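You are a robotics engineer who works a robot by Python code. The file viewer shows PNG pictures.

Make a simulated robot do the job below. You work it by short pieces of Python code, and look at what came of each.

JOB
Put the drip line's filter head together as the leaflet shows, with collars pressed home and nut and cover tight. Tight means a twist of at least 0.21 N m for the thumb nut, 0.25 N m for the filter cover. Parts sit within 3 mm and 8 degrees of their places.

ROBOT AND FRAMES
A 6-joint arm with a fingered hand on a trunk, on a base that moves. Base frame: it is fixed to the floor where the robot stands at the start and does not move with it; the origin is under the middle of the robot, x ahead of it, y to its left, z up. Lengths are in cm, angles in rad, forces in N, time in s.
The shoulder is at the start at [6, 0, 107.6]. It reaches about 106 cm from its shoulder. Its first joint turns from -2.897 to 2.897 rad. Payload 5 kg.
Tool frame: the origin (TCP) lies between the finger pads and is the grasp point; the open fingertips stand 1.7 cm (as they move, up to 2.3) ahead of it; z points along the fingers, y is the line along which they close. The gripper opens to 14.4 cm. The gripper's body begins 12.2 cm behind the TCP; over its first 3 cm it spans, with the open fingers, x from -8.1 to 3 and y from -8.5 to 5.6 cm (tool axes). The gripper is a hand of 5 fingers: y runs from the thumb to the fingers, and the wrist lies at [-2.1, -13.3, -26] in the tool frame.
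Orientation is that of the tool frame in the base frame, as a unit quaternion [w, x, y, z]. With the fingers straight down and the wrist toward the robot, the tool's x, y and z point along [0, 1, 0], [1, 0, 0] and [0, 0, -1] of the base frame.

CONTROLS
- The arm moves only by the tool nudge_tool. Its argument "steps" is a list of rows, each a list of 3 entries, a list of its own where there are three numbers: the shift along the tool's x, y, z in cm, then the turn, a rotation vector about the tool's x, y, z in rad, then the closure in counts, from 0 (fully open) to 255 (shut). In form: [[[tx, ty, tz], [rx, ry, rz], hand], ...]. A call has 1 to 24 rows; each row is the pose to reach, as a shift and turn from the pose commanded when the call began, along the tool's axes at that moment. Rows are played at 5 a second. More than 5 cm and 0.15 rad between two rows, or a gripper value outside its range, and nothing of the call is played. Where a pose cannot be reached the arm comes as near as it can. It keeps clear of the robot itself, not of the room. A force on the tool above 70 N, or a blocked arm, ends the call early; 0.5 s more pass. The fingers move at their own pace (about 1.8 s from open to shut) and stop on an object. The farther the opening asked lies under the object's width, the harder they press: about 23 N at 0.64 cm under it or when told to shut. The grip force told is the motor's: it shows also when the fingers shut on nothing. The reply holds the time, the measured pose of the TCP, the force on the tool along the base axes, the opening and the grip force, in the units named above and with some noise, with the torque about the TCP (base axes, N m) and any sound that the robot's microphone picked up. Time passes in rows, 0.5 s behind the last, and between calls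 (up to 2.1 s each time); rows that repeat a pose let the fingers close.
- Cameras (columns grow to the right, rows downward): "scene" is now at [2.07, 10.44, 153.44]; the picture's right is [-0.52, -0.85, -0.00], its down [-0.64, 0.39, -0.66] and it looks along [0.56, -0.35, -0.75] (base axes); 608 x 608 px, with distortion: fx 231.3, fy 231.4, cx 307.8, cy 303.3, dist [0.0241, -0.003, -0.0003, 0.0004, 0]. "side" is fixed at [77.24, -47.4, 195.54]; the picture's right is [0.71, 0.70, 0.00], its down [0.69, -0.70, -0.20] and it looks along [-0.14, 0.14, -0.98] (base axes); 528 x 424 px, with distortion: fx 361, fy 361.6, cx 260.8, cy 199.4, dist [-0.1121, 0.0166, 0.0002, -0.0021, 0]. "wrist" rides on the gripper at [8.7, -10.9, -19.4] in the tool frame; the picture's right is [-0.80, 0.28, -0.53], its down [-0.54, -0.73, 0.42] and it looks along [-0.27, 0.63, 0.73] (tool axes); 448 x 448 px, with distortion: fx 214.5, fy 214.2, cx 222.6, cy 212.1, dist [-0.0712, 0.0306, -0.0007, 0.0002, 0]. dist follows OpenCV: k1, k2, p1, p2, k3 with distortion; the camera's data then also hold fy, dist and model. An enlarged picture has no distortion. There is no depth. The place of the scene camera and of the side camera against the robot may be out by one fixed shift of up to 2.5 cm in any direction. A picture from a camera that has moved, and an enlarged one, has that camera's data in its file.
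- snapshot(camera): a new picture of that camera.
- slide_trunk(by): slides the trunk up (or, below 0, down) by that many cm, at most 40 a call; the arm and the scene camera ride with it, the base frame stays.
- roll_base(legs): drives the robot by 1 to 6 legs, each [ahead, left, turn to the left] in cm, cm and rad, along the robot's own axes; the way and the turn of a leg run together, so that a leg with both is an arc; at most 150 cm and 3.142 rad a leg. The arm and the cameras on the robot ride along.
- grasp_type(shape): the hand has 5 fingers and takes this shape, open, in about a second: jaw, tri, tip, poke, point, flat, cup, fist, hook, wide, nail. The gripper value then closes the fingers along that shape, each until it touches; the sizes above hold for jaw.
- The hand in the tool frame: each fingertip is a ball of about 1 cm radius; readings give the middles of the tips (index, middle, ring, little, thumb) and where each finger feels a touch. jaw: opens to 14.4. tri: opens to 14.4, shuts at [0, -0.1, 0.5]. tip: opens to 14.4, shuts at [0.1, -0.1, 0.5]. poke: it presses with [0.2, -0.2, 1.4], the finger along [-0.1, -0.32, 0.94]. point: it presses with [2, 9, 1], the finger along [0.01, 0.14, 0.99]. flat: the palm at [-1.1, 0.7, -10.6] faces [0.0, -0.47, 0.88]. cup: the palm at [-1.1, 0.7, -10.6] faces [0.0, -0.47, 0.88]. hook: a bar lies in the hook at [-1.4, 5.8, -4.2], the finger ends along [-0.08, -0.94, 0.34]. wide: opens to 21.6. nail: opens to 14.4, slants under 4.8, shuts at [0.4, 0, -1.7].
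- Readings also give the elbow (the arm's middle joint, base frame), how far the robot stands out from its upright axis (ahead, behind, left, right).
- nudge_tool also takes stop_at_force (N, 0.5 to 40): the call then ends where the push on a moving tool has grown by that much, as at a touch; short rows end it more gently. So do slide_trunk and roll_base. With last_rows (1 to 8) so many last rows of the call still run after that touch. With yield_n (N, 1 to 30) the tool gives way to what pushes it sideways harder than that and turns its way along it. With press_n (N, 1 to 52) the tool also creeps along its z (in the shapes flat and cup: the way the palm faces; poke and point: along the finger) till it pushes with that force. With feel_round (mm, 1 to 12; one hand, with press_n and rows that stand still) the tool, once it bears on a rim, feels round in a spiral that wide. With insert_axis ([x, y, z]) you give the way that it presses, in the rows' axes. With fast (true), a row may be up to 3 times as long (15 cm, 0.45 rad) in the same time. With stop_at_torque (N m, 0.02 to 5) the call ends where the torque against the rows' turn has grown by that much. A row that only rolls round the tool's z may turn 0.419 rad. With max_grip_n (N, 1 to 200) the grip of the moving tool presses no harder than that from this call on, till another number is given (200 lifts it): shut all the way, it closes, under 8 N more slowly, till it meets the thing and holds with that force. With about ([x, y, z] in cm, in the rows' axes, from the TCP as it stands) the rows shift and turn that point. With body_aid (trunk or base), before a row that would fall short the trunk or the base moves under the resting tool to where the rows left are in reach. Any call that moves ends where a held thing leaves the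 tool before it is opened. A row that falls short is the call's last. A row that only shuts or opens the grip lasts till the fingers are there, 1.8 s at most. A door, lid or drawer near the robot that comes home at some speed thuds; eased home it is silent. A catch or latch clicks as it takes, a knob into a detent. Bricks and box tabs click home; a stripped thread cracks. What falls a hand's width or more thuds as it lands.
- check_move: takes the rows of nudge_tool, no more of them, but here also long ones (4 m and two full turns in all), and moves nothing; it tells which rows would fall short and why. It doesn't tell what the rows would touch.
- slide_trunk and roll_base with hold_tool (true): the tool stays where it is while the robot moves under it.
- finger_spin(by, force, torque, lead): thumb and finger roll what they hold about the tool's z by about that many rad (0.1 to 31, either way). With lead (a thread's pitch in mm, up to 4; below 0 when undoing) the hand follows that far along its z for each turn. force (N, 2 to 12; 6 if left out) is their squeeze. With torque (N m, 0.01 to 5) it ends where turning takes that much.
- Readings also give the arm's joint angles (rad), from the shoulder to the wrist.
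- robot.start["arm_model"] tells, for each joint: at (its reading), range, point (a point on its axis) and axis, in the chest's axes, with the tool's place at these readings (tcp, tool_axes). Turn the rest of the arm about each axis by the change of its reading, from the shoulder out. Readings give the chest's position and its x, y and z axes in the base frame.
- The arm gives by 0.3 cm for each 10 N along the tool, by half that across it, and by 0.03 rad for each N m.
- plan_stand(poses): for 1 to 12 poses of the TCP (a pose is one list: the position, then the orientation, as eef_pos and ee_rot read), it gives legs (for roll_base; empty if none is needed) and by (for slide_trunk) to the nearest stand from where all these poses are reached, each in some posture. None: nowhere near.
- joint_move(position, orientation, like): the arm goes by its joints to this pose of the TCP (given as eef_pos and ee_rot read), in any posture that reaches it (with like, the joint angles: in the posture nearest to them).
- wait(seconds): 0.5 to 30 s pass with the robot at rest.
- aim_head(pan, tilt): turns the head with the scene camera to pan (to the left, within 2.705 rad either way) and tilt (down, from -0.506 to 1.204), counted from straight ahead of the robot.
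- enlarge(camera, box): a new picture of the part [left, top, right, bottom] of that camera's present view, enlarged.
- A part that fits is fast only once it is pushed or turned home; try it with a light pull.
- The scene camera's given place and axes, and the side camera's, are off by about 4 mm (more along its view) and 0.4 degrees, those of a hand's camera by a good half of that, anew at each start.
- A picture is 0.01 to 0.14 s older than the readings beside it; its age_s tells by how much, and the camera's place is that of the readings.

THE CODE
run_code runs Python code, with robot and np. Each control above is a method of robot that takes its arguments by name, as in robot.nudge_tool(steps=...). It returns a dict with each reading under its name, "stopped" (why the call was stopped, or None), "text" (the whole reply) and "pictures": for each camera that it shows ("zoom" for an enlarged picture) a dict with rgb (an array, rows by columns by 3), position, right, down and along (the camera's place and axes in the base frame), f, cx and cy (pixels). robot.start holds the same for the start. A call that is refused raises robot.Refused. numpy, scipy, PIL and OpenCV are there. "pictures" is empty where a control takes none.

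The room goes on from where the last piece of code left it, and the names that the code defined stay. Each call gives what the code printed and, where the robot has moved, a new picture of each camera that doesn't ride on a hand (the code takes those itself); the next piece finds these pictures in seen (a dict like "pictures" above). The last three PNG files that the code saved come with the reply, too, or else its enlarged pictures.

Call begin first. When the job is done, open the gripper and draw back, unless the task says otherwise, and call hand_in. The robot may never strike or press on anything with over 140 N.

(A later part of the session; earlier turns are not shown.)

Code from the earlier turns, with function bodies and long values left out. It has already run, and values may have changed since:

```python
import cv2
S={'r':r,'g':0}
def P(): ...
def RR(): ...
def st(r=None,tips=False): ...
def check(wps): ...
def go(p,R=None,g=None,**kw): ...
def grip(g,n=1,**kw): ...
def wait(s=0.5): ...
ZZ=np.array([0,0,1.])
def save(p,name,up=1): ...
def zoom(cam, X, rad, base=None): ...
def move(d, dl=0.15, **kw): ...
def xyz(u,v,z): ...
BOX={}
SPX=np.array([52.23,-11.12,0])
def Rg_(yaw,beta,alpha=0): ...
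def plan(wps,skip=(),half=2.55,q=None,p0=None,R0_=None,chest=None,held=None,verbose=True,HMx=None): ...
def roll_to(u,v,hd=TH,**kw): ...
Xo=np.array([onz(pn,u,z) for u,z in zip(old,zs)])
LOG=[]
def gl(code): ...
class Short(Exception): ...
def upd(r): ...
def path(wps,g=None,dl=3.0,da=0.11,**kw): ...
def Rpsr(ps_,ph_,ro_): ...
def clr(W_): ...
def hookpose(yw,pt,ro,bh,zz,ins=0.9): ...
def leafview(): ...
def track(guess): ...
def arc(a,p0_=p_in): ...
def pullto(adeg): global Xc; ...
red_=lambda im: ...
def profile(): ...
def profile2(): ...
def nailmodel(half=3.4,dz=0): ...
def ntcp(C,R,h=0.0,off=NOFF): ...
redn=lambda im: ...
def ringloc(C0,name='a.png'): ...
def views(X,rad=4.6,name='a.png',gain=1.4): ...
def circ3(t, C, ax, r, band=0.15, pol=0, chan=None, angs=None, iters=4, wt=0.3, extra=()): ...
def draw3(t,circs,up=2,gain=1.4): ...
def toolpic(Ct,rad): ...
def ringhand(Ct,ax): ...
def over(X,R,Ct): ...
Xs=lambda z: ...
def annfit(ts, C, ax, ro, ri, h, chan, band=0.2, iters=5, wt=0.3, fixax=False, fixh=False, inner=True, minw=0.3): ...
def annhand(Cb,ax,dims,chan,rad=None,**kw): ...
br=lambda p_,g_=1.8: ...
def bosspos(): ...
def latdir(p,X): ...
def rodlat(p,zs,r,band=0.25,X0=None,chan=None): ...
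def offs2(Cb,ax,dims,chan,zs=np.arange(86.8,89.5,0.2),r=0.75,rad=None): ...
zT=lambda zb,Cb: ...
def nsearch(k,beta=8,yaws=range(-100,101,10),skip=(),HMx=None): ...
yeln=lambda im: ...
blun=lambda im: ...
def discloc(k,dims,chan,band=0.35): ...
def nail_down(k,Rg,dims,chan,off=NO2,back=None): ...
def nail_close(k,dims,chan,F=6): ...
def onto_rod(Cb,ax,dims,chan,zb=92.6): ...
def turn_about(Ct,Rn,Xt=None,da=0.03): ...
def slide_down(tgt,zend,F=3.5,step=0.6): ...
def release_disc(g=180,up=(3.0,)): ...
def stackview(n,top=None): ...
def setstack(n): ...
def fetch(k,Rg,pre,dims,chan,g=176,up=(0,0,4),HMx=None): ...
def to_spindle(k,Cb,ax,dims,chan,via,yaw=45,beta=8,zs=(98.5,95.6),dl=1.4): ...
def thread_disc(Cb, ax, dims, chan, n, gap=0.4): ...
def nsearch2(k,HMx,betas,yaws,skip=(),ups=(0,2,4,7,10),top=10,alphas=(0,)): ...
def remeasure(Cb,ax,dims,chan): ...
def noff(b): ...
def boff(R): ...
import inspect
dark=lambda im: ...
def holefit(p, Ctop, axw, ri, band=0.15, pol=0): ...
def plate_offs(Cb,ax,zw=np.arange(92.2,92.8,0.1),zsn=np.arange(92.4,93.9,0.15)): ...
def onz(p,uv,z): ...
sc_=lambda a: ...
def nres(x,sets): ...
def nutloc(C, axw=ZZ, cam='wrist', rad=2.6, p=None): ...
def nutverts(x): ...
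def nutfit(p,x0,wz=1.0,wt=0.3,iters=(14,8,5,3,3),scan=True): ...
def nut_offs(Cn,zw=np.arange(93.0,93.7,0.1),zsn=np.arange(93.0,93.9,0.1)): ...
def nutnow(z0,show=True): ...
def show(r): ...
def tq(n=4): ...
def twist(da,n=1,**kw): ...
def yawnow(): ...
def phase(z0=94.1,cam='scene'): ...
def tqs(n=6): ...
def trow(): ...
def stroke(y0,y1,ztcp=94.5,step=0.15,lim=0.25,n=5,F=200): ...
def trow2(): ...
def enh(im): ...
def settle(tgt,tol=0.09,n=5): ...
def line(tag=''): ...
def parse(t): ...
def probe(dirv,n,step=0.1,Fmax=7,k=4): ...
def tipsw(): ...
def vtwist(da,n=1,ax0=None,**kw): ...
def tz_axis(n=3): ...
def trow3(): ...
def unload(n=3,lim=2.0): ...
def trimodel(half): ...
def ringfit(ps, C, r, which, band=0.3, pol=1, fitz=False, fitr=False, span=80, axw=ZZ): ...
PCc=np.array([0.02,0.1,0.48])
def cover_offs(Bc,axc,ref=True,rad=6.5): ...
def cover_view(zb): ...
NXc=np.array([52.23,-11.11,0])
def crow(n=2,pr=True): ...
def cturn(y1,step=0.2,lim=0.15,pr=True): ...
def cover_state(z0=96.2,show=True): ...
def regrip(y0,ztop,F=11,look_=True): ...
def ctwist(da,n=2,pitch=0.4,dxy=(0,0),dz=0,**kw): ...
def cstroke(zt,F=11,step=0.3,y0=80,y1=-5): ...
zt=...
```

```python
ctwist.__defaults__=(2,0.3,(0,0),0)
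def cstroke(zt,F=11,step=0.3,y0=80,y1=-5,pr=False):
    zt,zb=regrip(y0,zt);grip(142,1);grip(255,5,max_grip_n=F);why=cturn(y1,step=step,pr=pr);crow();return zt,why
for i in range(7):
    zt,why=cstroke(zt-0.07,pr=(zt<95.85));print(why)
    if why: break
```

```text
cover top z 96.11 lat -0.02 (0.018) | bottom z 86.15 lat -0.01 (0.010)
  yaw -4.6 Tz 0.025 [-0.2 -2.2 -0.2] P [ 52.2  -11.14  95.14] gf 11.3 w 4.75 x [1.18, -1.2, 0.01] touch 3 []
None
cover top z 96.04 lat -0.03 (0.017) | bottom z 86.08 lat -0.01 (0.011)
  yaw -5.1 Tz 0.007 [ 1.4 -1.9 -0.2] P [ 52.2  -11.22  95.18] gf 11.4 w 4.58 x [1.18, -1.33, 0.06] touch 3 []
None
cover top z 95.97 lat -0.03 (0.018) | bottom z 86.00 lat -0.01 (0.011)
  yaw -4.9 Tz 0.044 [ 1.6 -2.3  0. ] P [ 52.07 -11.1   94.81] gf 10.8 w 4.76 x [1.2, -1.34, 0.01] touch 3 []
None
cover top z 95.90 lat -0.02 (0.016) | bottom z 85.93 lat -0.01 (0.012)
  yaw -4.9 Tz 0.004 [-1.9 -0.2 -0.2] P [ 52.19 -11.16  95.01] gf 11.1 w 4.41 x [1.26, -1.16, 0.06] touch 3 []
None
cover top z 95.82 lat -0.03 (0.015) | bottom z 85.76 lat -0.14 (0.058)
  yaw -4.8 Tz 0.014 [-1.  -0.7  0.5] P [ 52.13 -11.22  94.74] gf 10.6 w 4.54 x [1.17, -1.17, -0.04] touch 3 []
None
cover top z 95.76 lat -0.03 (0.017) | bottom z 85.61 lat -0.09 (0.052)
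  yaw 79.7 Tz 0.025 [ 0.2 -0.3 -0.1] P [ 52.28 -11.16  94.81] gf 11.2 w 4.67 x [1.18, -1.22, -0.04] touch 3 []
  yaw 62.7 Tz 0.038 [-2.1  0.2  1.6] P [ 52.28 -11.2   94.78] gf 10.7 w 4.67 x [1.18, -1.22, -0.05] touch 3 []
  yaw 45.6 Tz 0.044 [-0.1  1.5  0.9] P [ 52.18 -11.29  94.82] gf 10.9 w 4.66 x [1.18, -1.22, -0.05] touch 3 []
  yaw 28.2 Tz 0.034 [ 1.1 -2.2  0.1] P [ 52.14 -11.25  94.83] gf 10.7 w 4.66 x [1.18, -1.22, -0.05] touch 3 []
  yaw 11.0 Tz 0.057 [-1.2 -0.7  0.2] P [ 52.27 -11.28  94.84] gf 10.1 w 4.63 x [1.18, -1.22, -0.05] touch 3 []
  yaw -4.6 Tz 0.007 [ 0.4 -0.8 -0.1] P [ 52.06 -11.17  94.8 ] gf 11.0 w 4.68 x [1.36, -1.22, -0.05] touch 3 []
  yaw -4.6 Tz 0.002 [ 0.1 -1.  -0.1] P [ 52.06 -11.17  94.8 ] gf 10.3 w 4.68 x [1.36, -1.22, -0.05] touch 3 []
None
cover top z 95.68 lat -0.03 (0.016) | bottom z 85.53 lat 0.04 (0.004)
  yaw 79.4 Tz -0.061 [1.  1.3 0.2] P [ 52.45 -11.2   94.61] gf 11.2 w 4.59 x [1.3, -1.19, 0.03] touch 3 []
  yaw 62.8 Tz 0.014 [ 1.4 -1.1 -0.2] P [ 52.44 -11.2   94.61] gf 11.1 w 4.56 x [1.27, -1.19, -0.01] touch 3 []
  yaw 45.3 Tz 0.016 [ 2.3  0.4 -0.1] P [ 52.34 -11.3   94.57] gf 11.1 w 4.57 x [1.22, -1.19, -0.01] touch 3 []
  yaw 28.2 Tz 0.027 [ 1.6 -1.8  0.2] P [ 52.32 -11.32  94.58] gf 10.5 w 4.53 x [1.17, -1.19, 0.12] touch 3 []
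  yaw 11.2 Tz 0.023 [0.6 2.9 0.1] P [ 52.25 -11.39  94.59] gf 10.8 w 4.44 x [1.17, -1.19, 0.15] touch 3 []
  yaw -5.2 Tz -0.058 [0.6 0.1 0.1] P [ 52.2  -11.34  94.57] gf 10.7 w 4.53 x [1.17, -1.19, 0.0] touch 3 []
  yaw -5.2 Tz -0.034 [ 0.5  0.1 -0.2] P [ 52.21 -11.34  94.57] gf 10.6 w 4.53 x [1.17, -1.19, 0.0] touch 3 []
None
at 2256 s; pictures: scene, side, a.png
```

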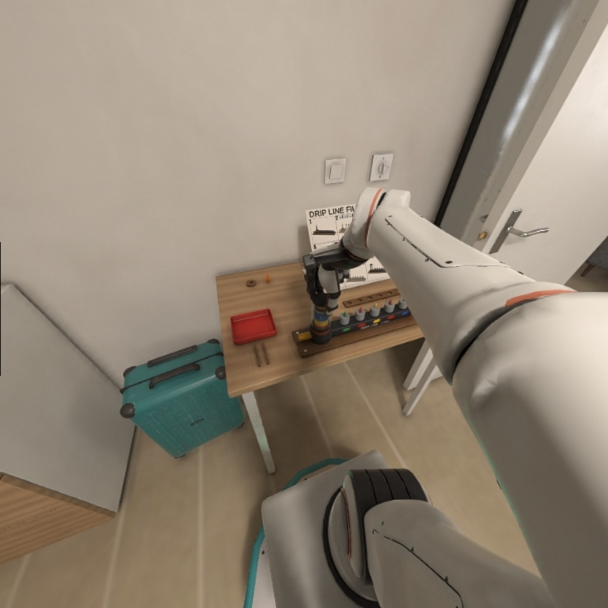

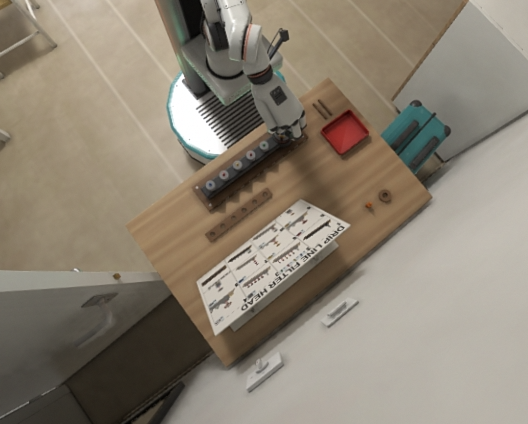

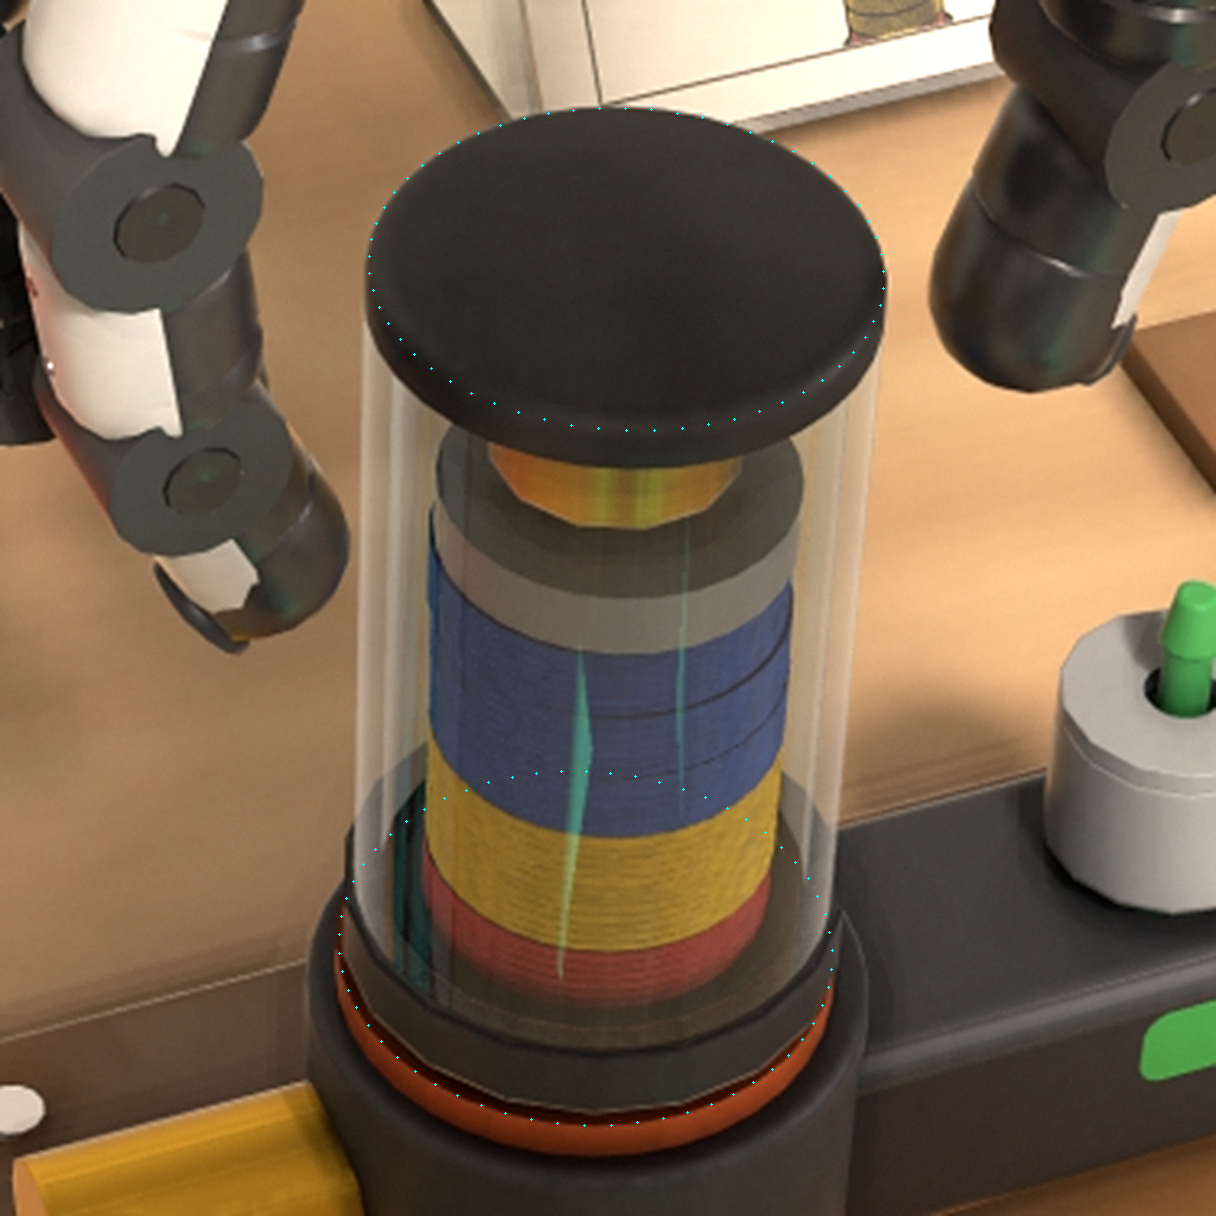

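```python
for i in range(4):
    zt,why=cstroke(zt-0.07,F=16,step=0.16,pr=True);print(why)
    if why: break
```

```text
cover top z 95.62 lat -0.03 (0.016) | bottom z 85.53 lat 0.04 (0.007)
  yaw 79.9 Tz 0.029 [-0.3 -1.2 -0. ] P [ 52.27 -11.23  94.66] gf 16.1 w 4.81 x [1.22, -1.13, 0.04] touch 3 []
  yaw 70.9 Tz 0.013 [-0.5 -1.5 -0.1] P [ 52.28 -11.22  94.66] gf 16.6 w 4.81 x [1.22, -1.21, 0.04] touch 3 []
  yaw 61.6 Tz 0.012 [-1.7 -0.3 -0.3] P [ 52.29 -11.24  94.66] gf 15.8 w 4.81 x [1.22, -1.21, 0.04] touch 3 []
  yaw 52.4 Tz 0.023 [ 2.2 -1.6  0.1] P [ 52.06 -11.1   94.6 ] gf 16.0 w 4.7 x [1.2, -1.2, 0.01] touch 3 []
  yaw 43.3 Tz 0.056 [ 1.2 -2.1 -0.3] P [ 52.22 -11.19  94.72] gf 16.0 w 4.66 x [1.31, -1.2, 0.1] touch 3 []
  yaw 34.2 Tz -0.007 [-1.7  0.3  0.1] P [ 52.26 -11.22  94.72] gf 16.5 w 4.67 x [1.31, -1.2, 0.1] touch 3 []
  yaw 24.9 Tz 0.034 [-0.5  0.3 -0.1] P [ 52.21 -11.19  94.72] gf 16.3 w 4.6 x [1.31, -1.2, 0.0] touch 3 []
  yaw 16.1 Tz 0.015 [0.7 1.4 0.2] P [ 52.18 -11.22  94.71] gf 16.3 w 4.6 x [1.31, -1.2, 0.0] touch 3 []
  yaw 6.8 Tz 0.017 [ 0.8 -0.8  0. ] P [ 52.11 -11.2   94.5 ] gf 15.6 w 4.55 x [1.22, -1.2, 0.0] touch 3 []
  yaw -2.3 Tz 0.036 [ 3.3 -1.  -0. ] P [ 52.07 -11.21  94.51] gf 16.1 w 4.5 x [1.22, -1.2, 0.08] touch 3 []
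  yaw -5.3 Tz 0.000 [ 0.3  0.  -0. ] P [ 52.1 -11.2  94.5] gf 15.6 w 4.5 x [1.22, -1.2, 0.02] touch 3 []
  yaw -5.3 Tz 0.029 [-0.3  0.6 -0.2] P [ 52.1 -11.2  94.5] gf 16.0 w 4.5 x [1.22, -1.2, 0.02] touch 3 []
None
cover top z 95.55 lat -0.02 (0.018) | bottom z 85.51 lat 0.04 (0.007)
  yaw 79.8 Tz -0.007 [0.5 2.1 0.2] P [ 52.3  -11.25  94.63] gf 16.2 w 4.76 x [1.35, -1.25, 0.01] touch 3 []
  yaw 70.9 Tz 0.072 [-0.2  3.2  0. ] P [ 52.29 -11.28  94.63] gf 15.8 w 4.72 x [1.35, -1.25, 0.01] touch 3 []
  yaw 61.8 Tz 0.030 [2.3 1.6 0.1] P [ 52.25 -11.26  94.63] gf 15.9 w 4.66 x [1.35, -1.25, 0.01] touch 3 []
  yaw 52.4 Tz 0.030 [ 0.3 -0.8 -0.1] P [ 52.24 -11.24  94.64] gf 16.2 w 4.64 x [1.35, -1.25, 0.1] touch 3 []
  yaw 43.2 Tz 0.048 [ 1.8 -1.7  1.4] P [ 52.21 -11.24  94.61] gf 15.9 w 4.64 x [1.35, -1.25, 0.1] touch 3 []
  yaw 34.3 Tz 0.026 [ 0.6  2.5 -0.1] P [ 52.21 -11.28  94.61] gf 15.9 w 4.71 x [1.2, -1.25, 0.1] touch 3 []
  yaw 25.2 Tz 0.017 [ 0.8 -0.4 -0. ] P [ 52.07 -11.2   94.64] gf 15.7 w 4.61 x [1.15, -1.22, -0.04] touch 3 []
  yaw 15.9 Tz -0.015 [ 1.9 -1.7 -0. ] P [ 52.07 -11.21  94.64] gf 15.8 w 4.61 x [1.15, -1.22, -0.04] touch 3 []
  yaw 6.9 Tz 0.045 [-0.6 -0.3  0.1] P [ 52.08 -11.22  94.63] gf 15.4 w 4.6 x [1.15, -1.22, -0.04] touch 3 []
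  yaw -2.3 Tz 0.015 [-1.1 -0.9  0.2] P [ 52.09 -11.17  94.63] gf 15.3 w 4.61 x [1.24, -1.37, -0.04] touch 3 []
  yaw -4.8 Tz 0.096 [-1.1 -1.   0.1] P [ 52.04 -11.14  94.63] gf 15.8 w 4.58 x [1.24, -1.37, -0.04] touch 3 []
  yaw -4.8 Tz 0.081 [-1.3 -0.8 -0.1] P [ 52.04 -11.14  94.63] gf 16.2 w 4.58 x [1.24, -1.37, -0.04] touch 3 []
None
cover top z 95.47 lat -0.02 (0.017) | bottom z 85.51 lat 0.06 (0.010)
  yaw 79.8 Tz -0.018 [0.6 2.3 0.5] P [ 52.05 -11.3   94.57] gf 15.8 w 4.49 x [1.23, -1.18, 0.08] touch 3 []
  yaw 71.0 Tz 0.189 [-0.9  2.  -0.1] P [ 52.21 -11.18  94.58] gf 16.4 w 4.53 x [1.32, -1.18, -0.12] touch 3 []
  yaw 71.0 Tz 0.189 [-0.5  1.5 -0. ] P [ 52.12 -11.19  94.54] gf 16.7 w 4.62 x [1.32, -1.36, -0.03] touch 3 []
torque
at 2336 s; pictures: scene, side, a.png
```

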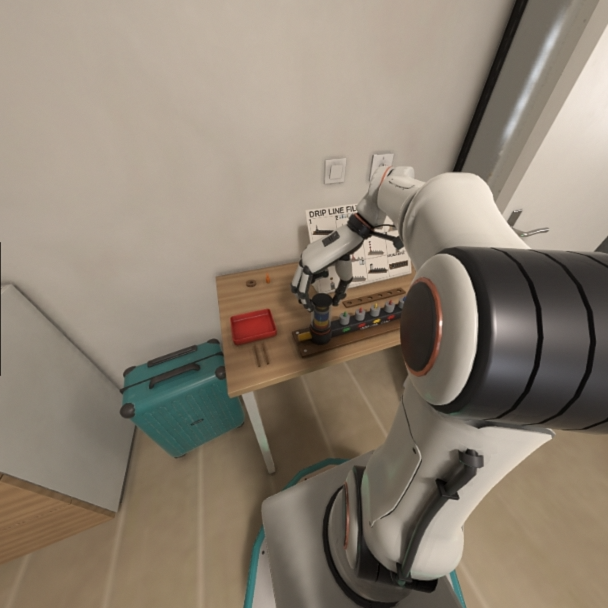

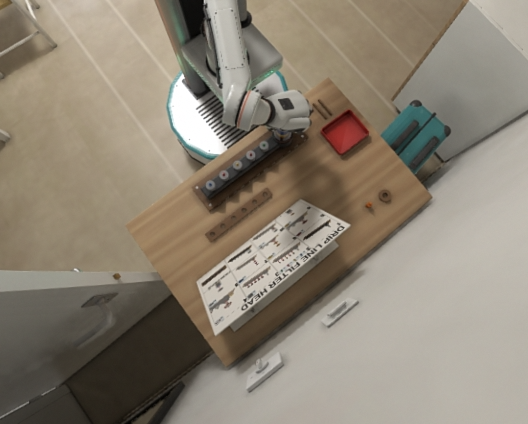

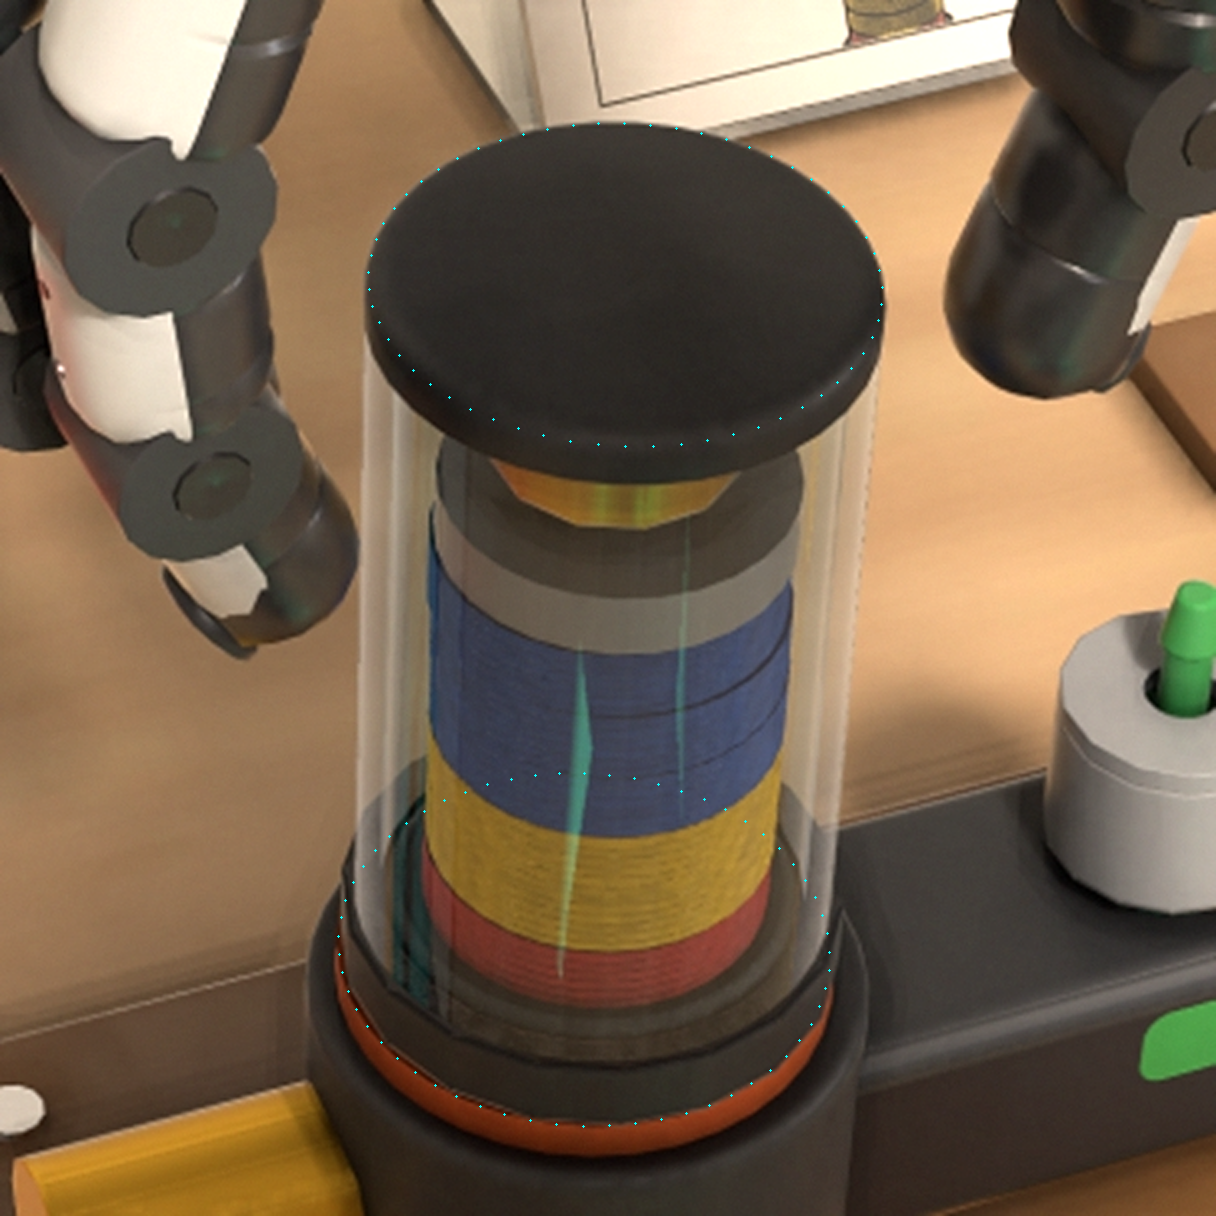

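```python
grip(255,3,max_grip_n=20);m,F=crow(3);p0_=zoom('scene',Xs(86),3.4)
for i in range(20):
    cor=np.clip(F*0.02,-0.1,0.1)*(np.abs(F)>1.5)
    r=ctwist(0.035,1,dxy=cor[:2],dz=cor[2],stop_at_force=10);m,F=crow(3)
    if r['stopped']: print(r['stopped']);break
    if m>0.37 or np.linalg.norm(F)>9: break
p1_=zoom('scene',Xs(86),3.4)
save(np.hstack([cv2.resize(np.clip(p_['rgb']*2.2,0,255).astype(np.uint8),(950,950)) for p_ in (p0_,p1_)]),'a.png')
```

```text
yaw 71.0 Tz 0.202 [-0.6  2.7 -0.1] P [ 52.09 -11.19  94.53] gf 20.0 w 4.62 x [1.16, -1.36, -0.03] touch 3 []
  yaw 69.1 Tz 0.238 [-0.5  3.3  0. ] P [ 52.07 -11.21  94.58] gf 19.7 w 4.59 x [1.16, -1.36, -0.03] touch 3 []
  yaw 67.0 Tz 0.260 [-2.9  0.3  0.2] P [ 52.05 -11.16  94.58] gf 20.0 w 4.58 x [1.14, -1.36, -0.17] touch 3 []
  yaw 65.0 Tz 0.275 [-1.1 -1.  -0.2] P [ 52.02 -11.11  94.54] gf 20.1 w 4.55 x [1.14, -1.36, -0.17] touch 3 []
  yaw 63.2 Tz 0.350 [ 0.4 -1.6 -0.1] P [ 52.02 -11.1   94.54] gf 19.7 w 4.57 x [1.14, -1.36, -0.17] touch 3 []
  yaw 61.4 Tz 0.405 [-0.9 -1.   0.1] P [ 52.04 -11.11  94.54] gf 20.3 w 4.55 x [1.14, -1.36, 0.01] touch 3 []
at 2349 s; pictures: scene, side, a.png
```

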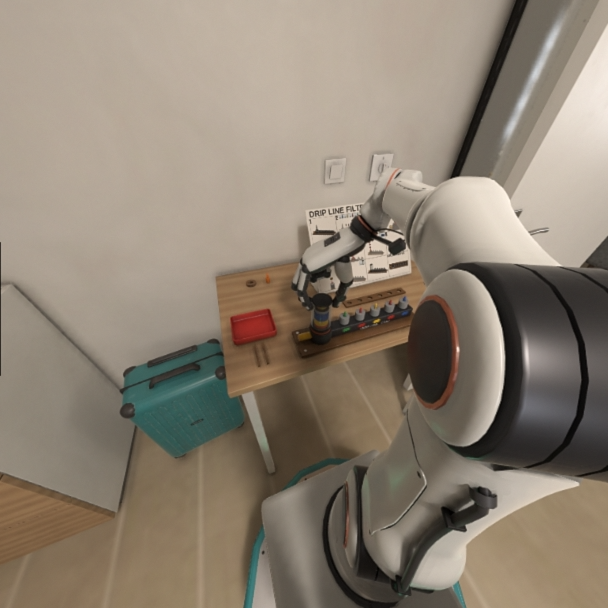

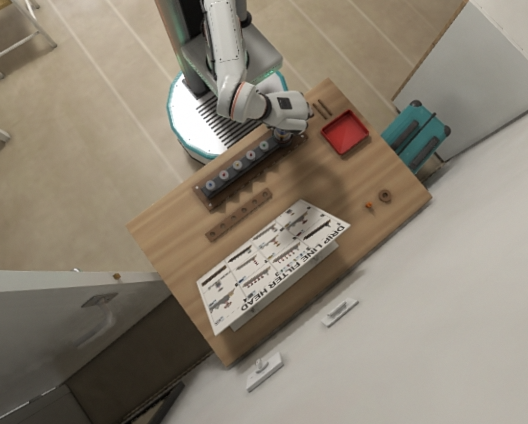

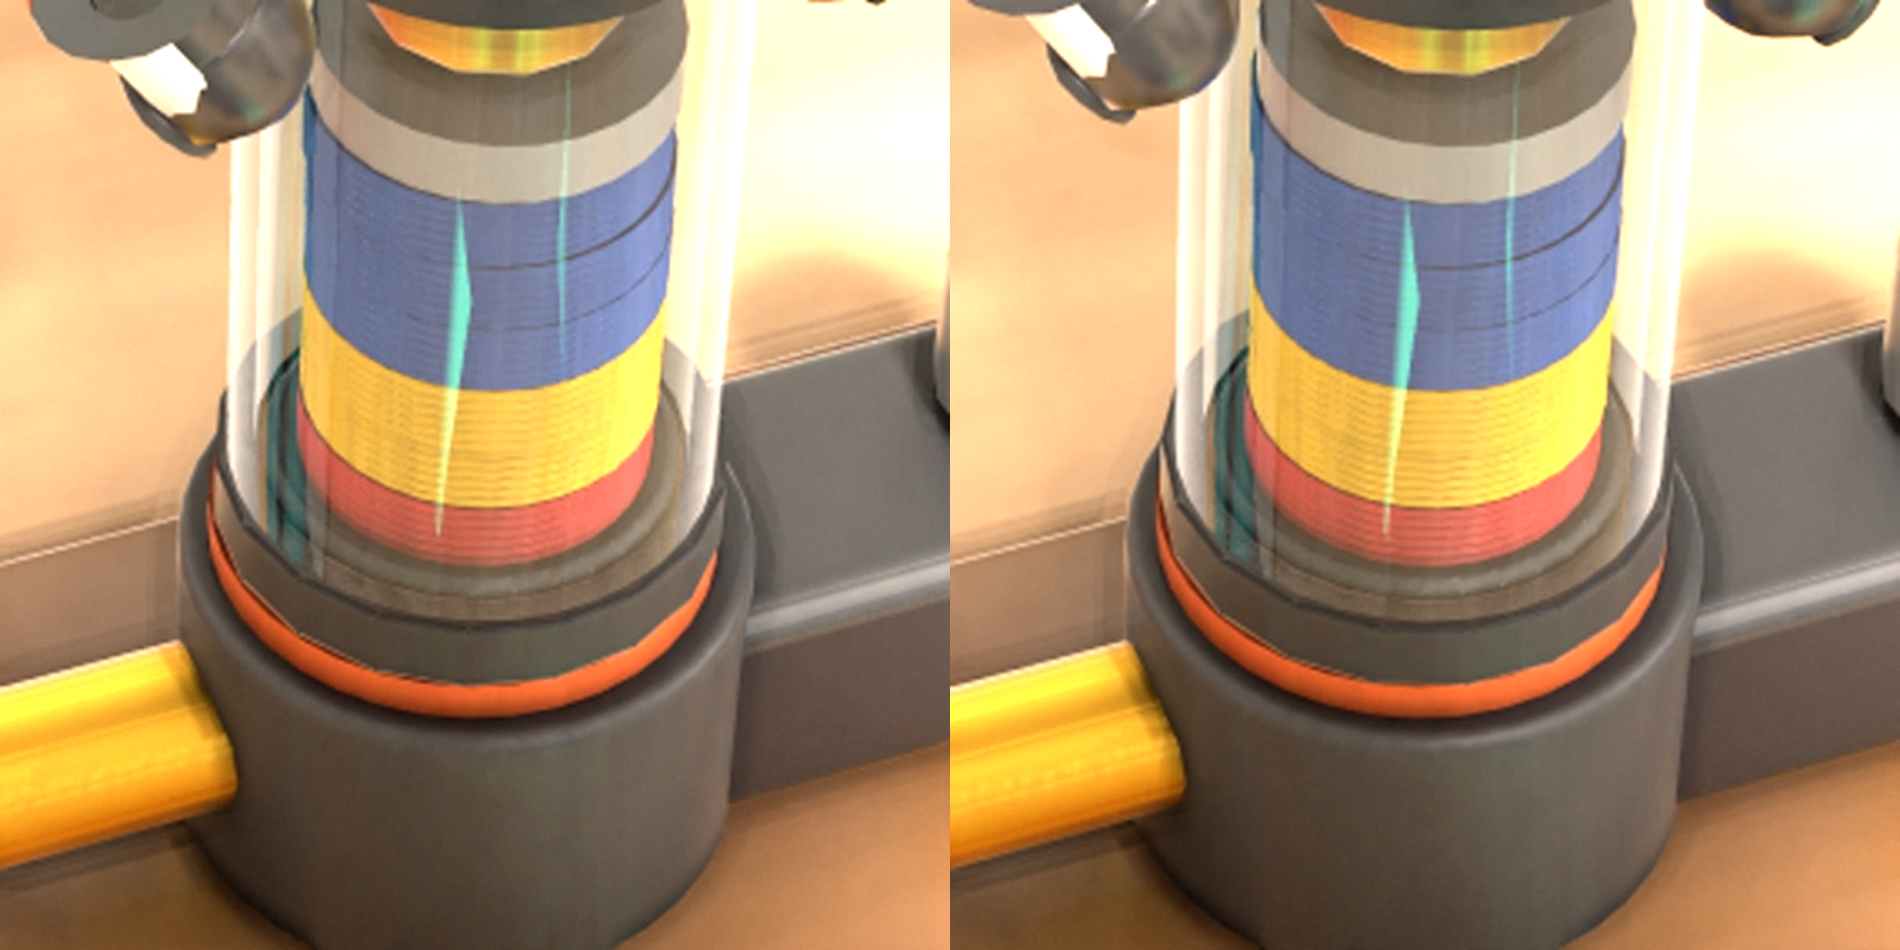

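```python
grip(120,4);wait(.5);line()
r=move([0,0,6],dl=0.6,stop_at_force=3);print(r['stopped'])
Rv=Rg_(45,0,0);go(np.array([48,-11,106.]),Rv,dl=1.5,da=0.1);wait(2)
cover_state(95.45,show=False);p2_=zoom('scene',Xs(86),3.4)
save(np.hstack([cv2.resize(np.clip(p_['rgb']*2.2,0,255).astype(np.uint8),(950,950)) for p_ in (p1_,p2_)]),'a.png')
pa=zoom('scene',np.array([50.5,-24,86.]),21);save(np.clip(pa['rgb']*1.4,0,255).astype(np.uint8),'b.png',up=2.6)
print([(parse(t).get('time'),l) for t in LOG for l in t.split('\n') if 'heard' in l])
```

```text
P [ 52.05 -11.2   94.55] F [-0.3, 0.1, 1.2] [0.02, 0.0, -0.25] T [-0.01, -0.02, 0.03] w 7.57 0.0 
    tips [[1.41, 4.73, 0.61], [-1.31, 4.76, 0.59], [0.02, -4.99, 0.35]] touch []
None
cover top z 95.46 lat -0.02 (0.014) | bottom z 85.51 lat 0.05 (0.013)
[('695.7', 'heard: snap'), ('832.1', 'heard: snap')]
at 2358 s; pictures: scene, side, a.png, b.png
```

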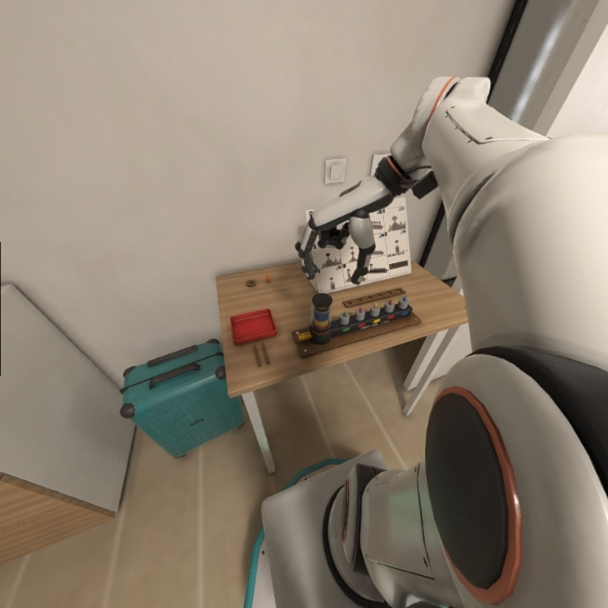

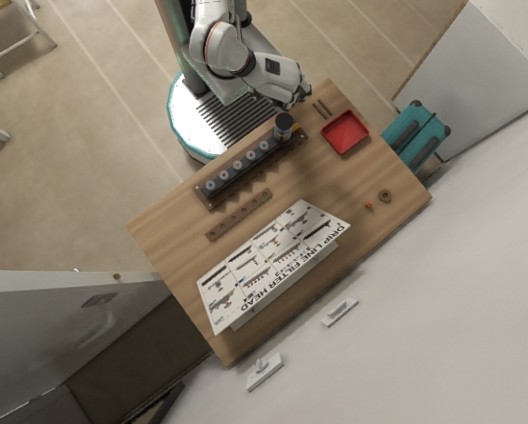

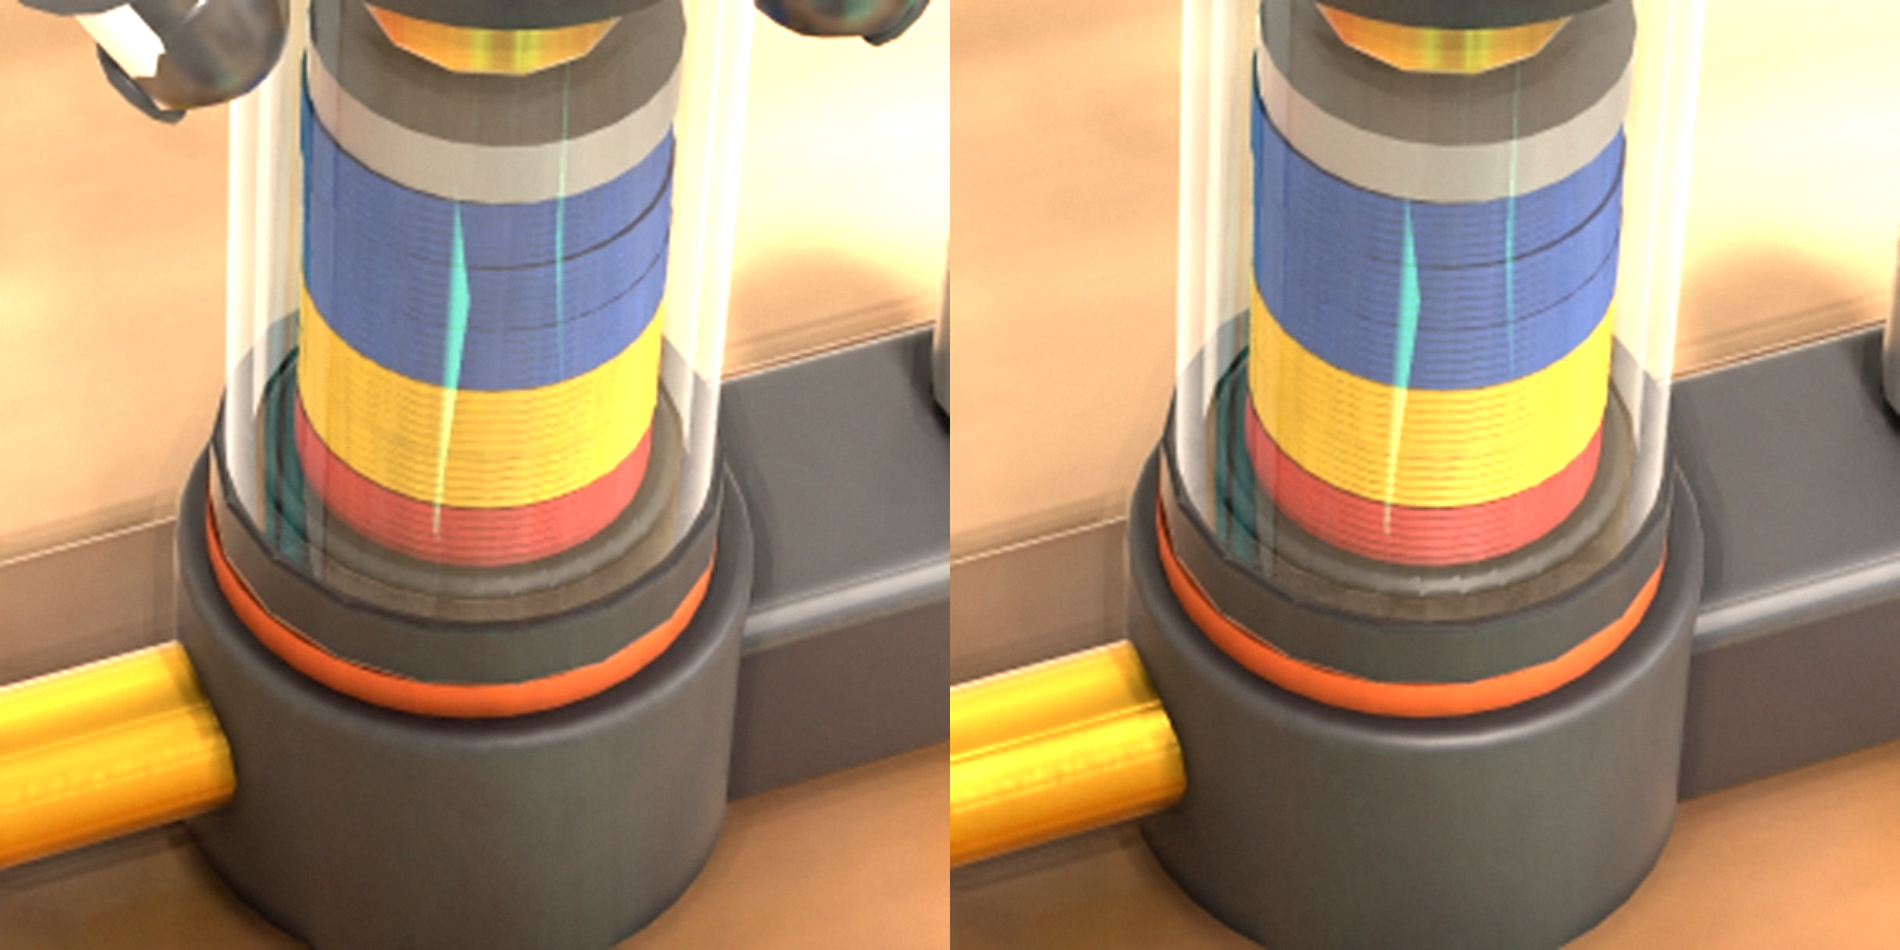

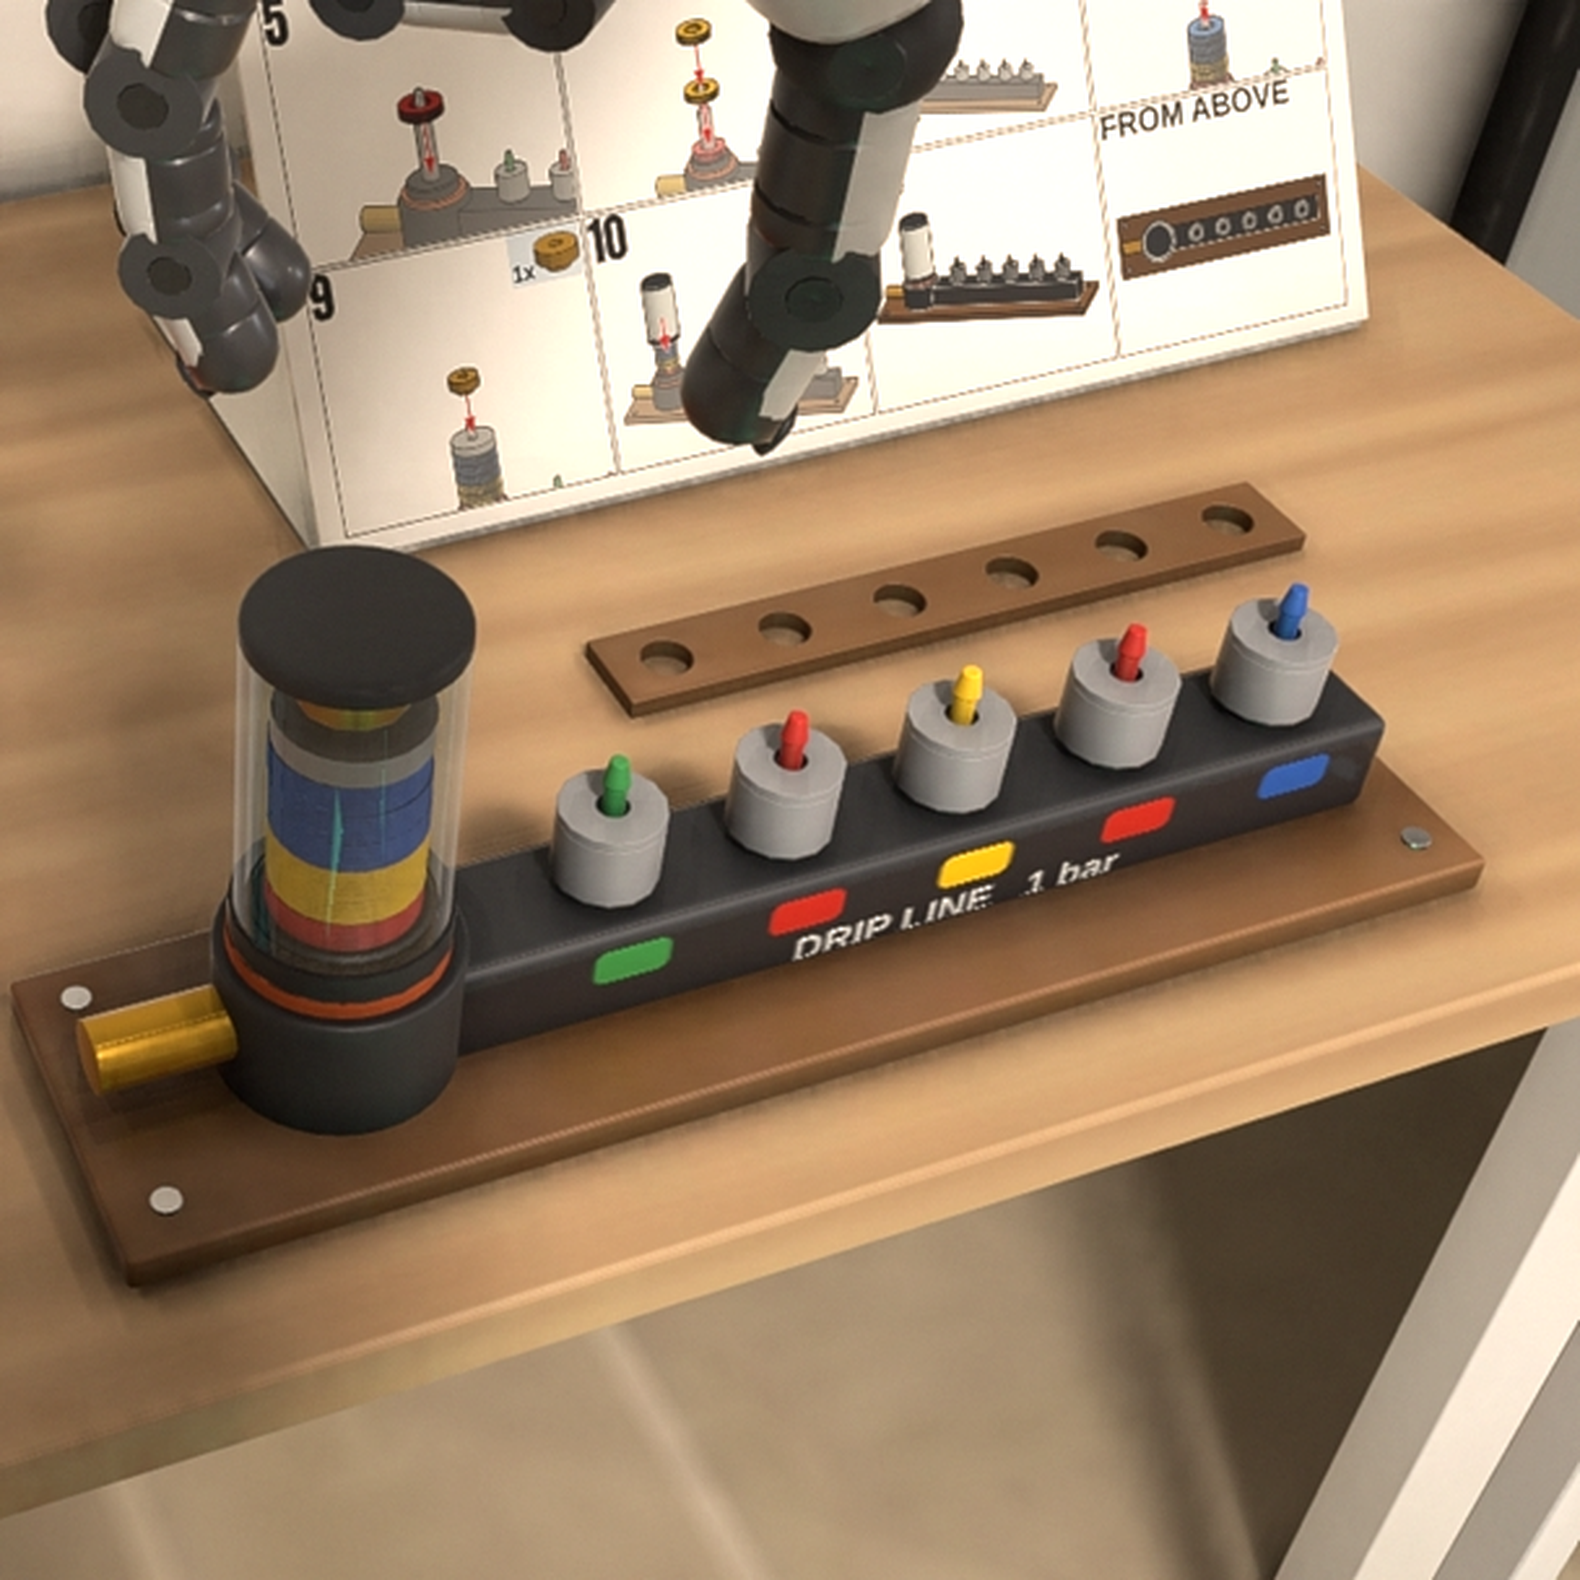

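```python
go(np.array([48,-8,110.]),Rv,dl=1.5);roll_to(-12,2.5);grip(0,6,max_grip_n=200)
wp=[(P()+[2,-14,0],Rg_(30,0,0))]
if plan(wp,HMx=trimodel(8.3)): path(wp,dl=2)
wait(1);st()
pl=zoom('scene',BOX['leaflet'][0],24);save(np.clip(pl['rgb']*1.2,0,255).astype(np.uint8),'a.png',up=2.6)
ps=zoom('side',xyz(72,-19,84),42);save(np.clip(ps['rgb']*1.2,0,255).astype(np.uint8),'b.png',up=2.6)
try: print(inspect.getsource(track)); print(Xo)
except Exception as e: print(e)
```

```text
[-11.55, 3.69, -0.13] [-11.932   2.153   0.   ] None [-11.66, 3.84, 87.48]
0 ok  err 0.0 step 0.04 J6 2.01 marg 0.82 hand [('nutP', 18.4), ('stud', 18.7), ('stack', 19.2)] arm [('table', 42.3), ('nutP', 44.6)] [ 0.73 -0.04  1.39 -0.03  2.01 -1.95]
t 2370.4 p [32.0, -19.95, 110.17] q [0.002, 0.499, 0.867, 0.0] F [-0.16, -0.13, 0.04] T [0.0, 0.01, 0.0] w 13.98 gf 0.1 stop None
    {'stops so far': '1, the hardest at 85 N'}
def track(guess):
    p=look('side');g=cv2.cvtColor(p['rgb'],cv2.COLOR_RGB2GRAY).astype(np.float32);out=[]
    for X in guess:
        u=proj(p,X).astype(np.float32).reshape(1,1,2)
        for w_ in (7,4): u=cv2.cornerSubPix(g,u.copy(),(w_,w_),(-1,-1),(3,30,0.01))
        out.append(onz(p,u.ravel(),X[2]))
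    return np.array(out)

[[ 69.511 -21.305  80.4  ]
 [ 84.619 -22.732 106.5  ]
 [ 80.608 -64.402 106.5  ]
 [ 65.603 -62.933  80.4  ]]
at 2370 s; pictures: scene, side, a.png, b.png
```

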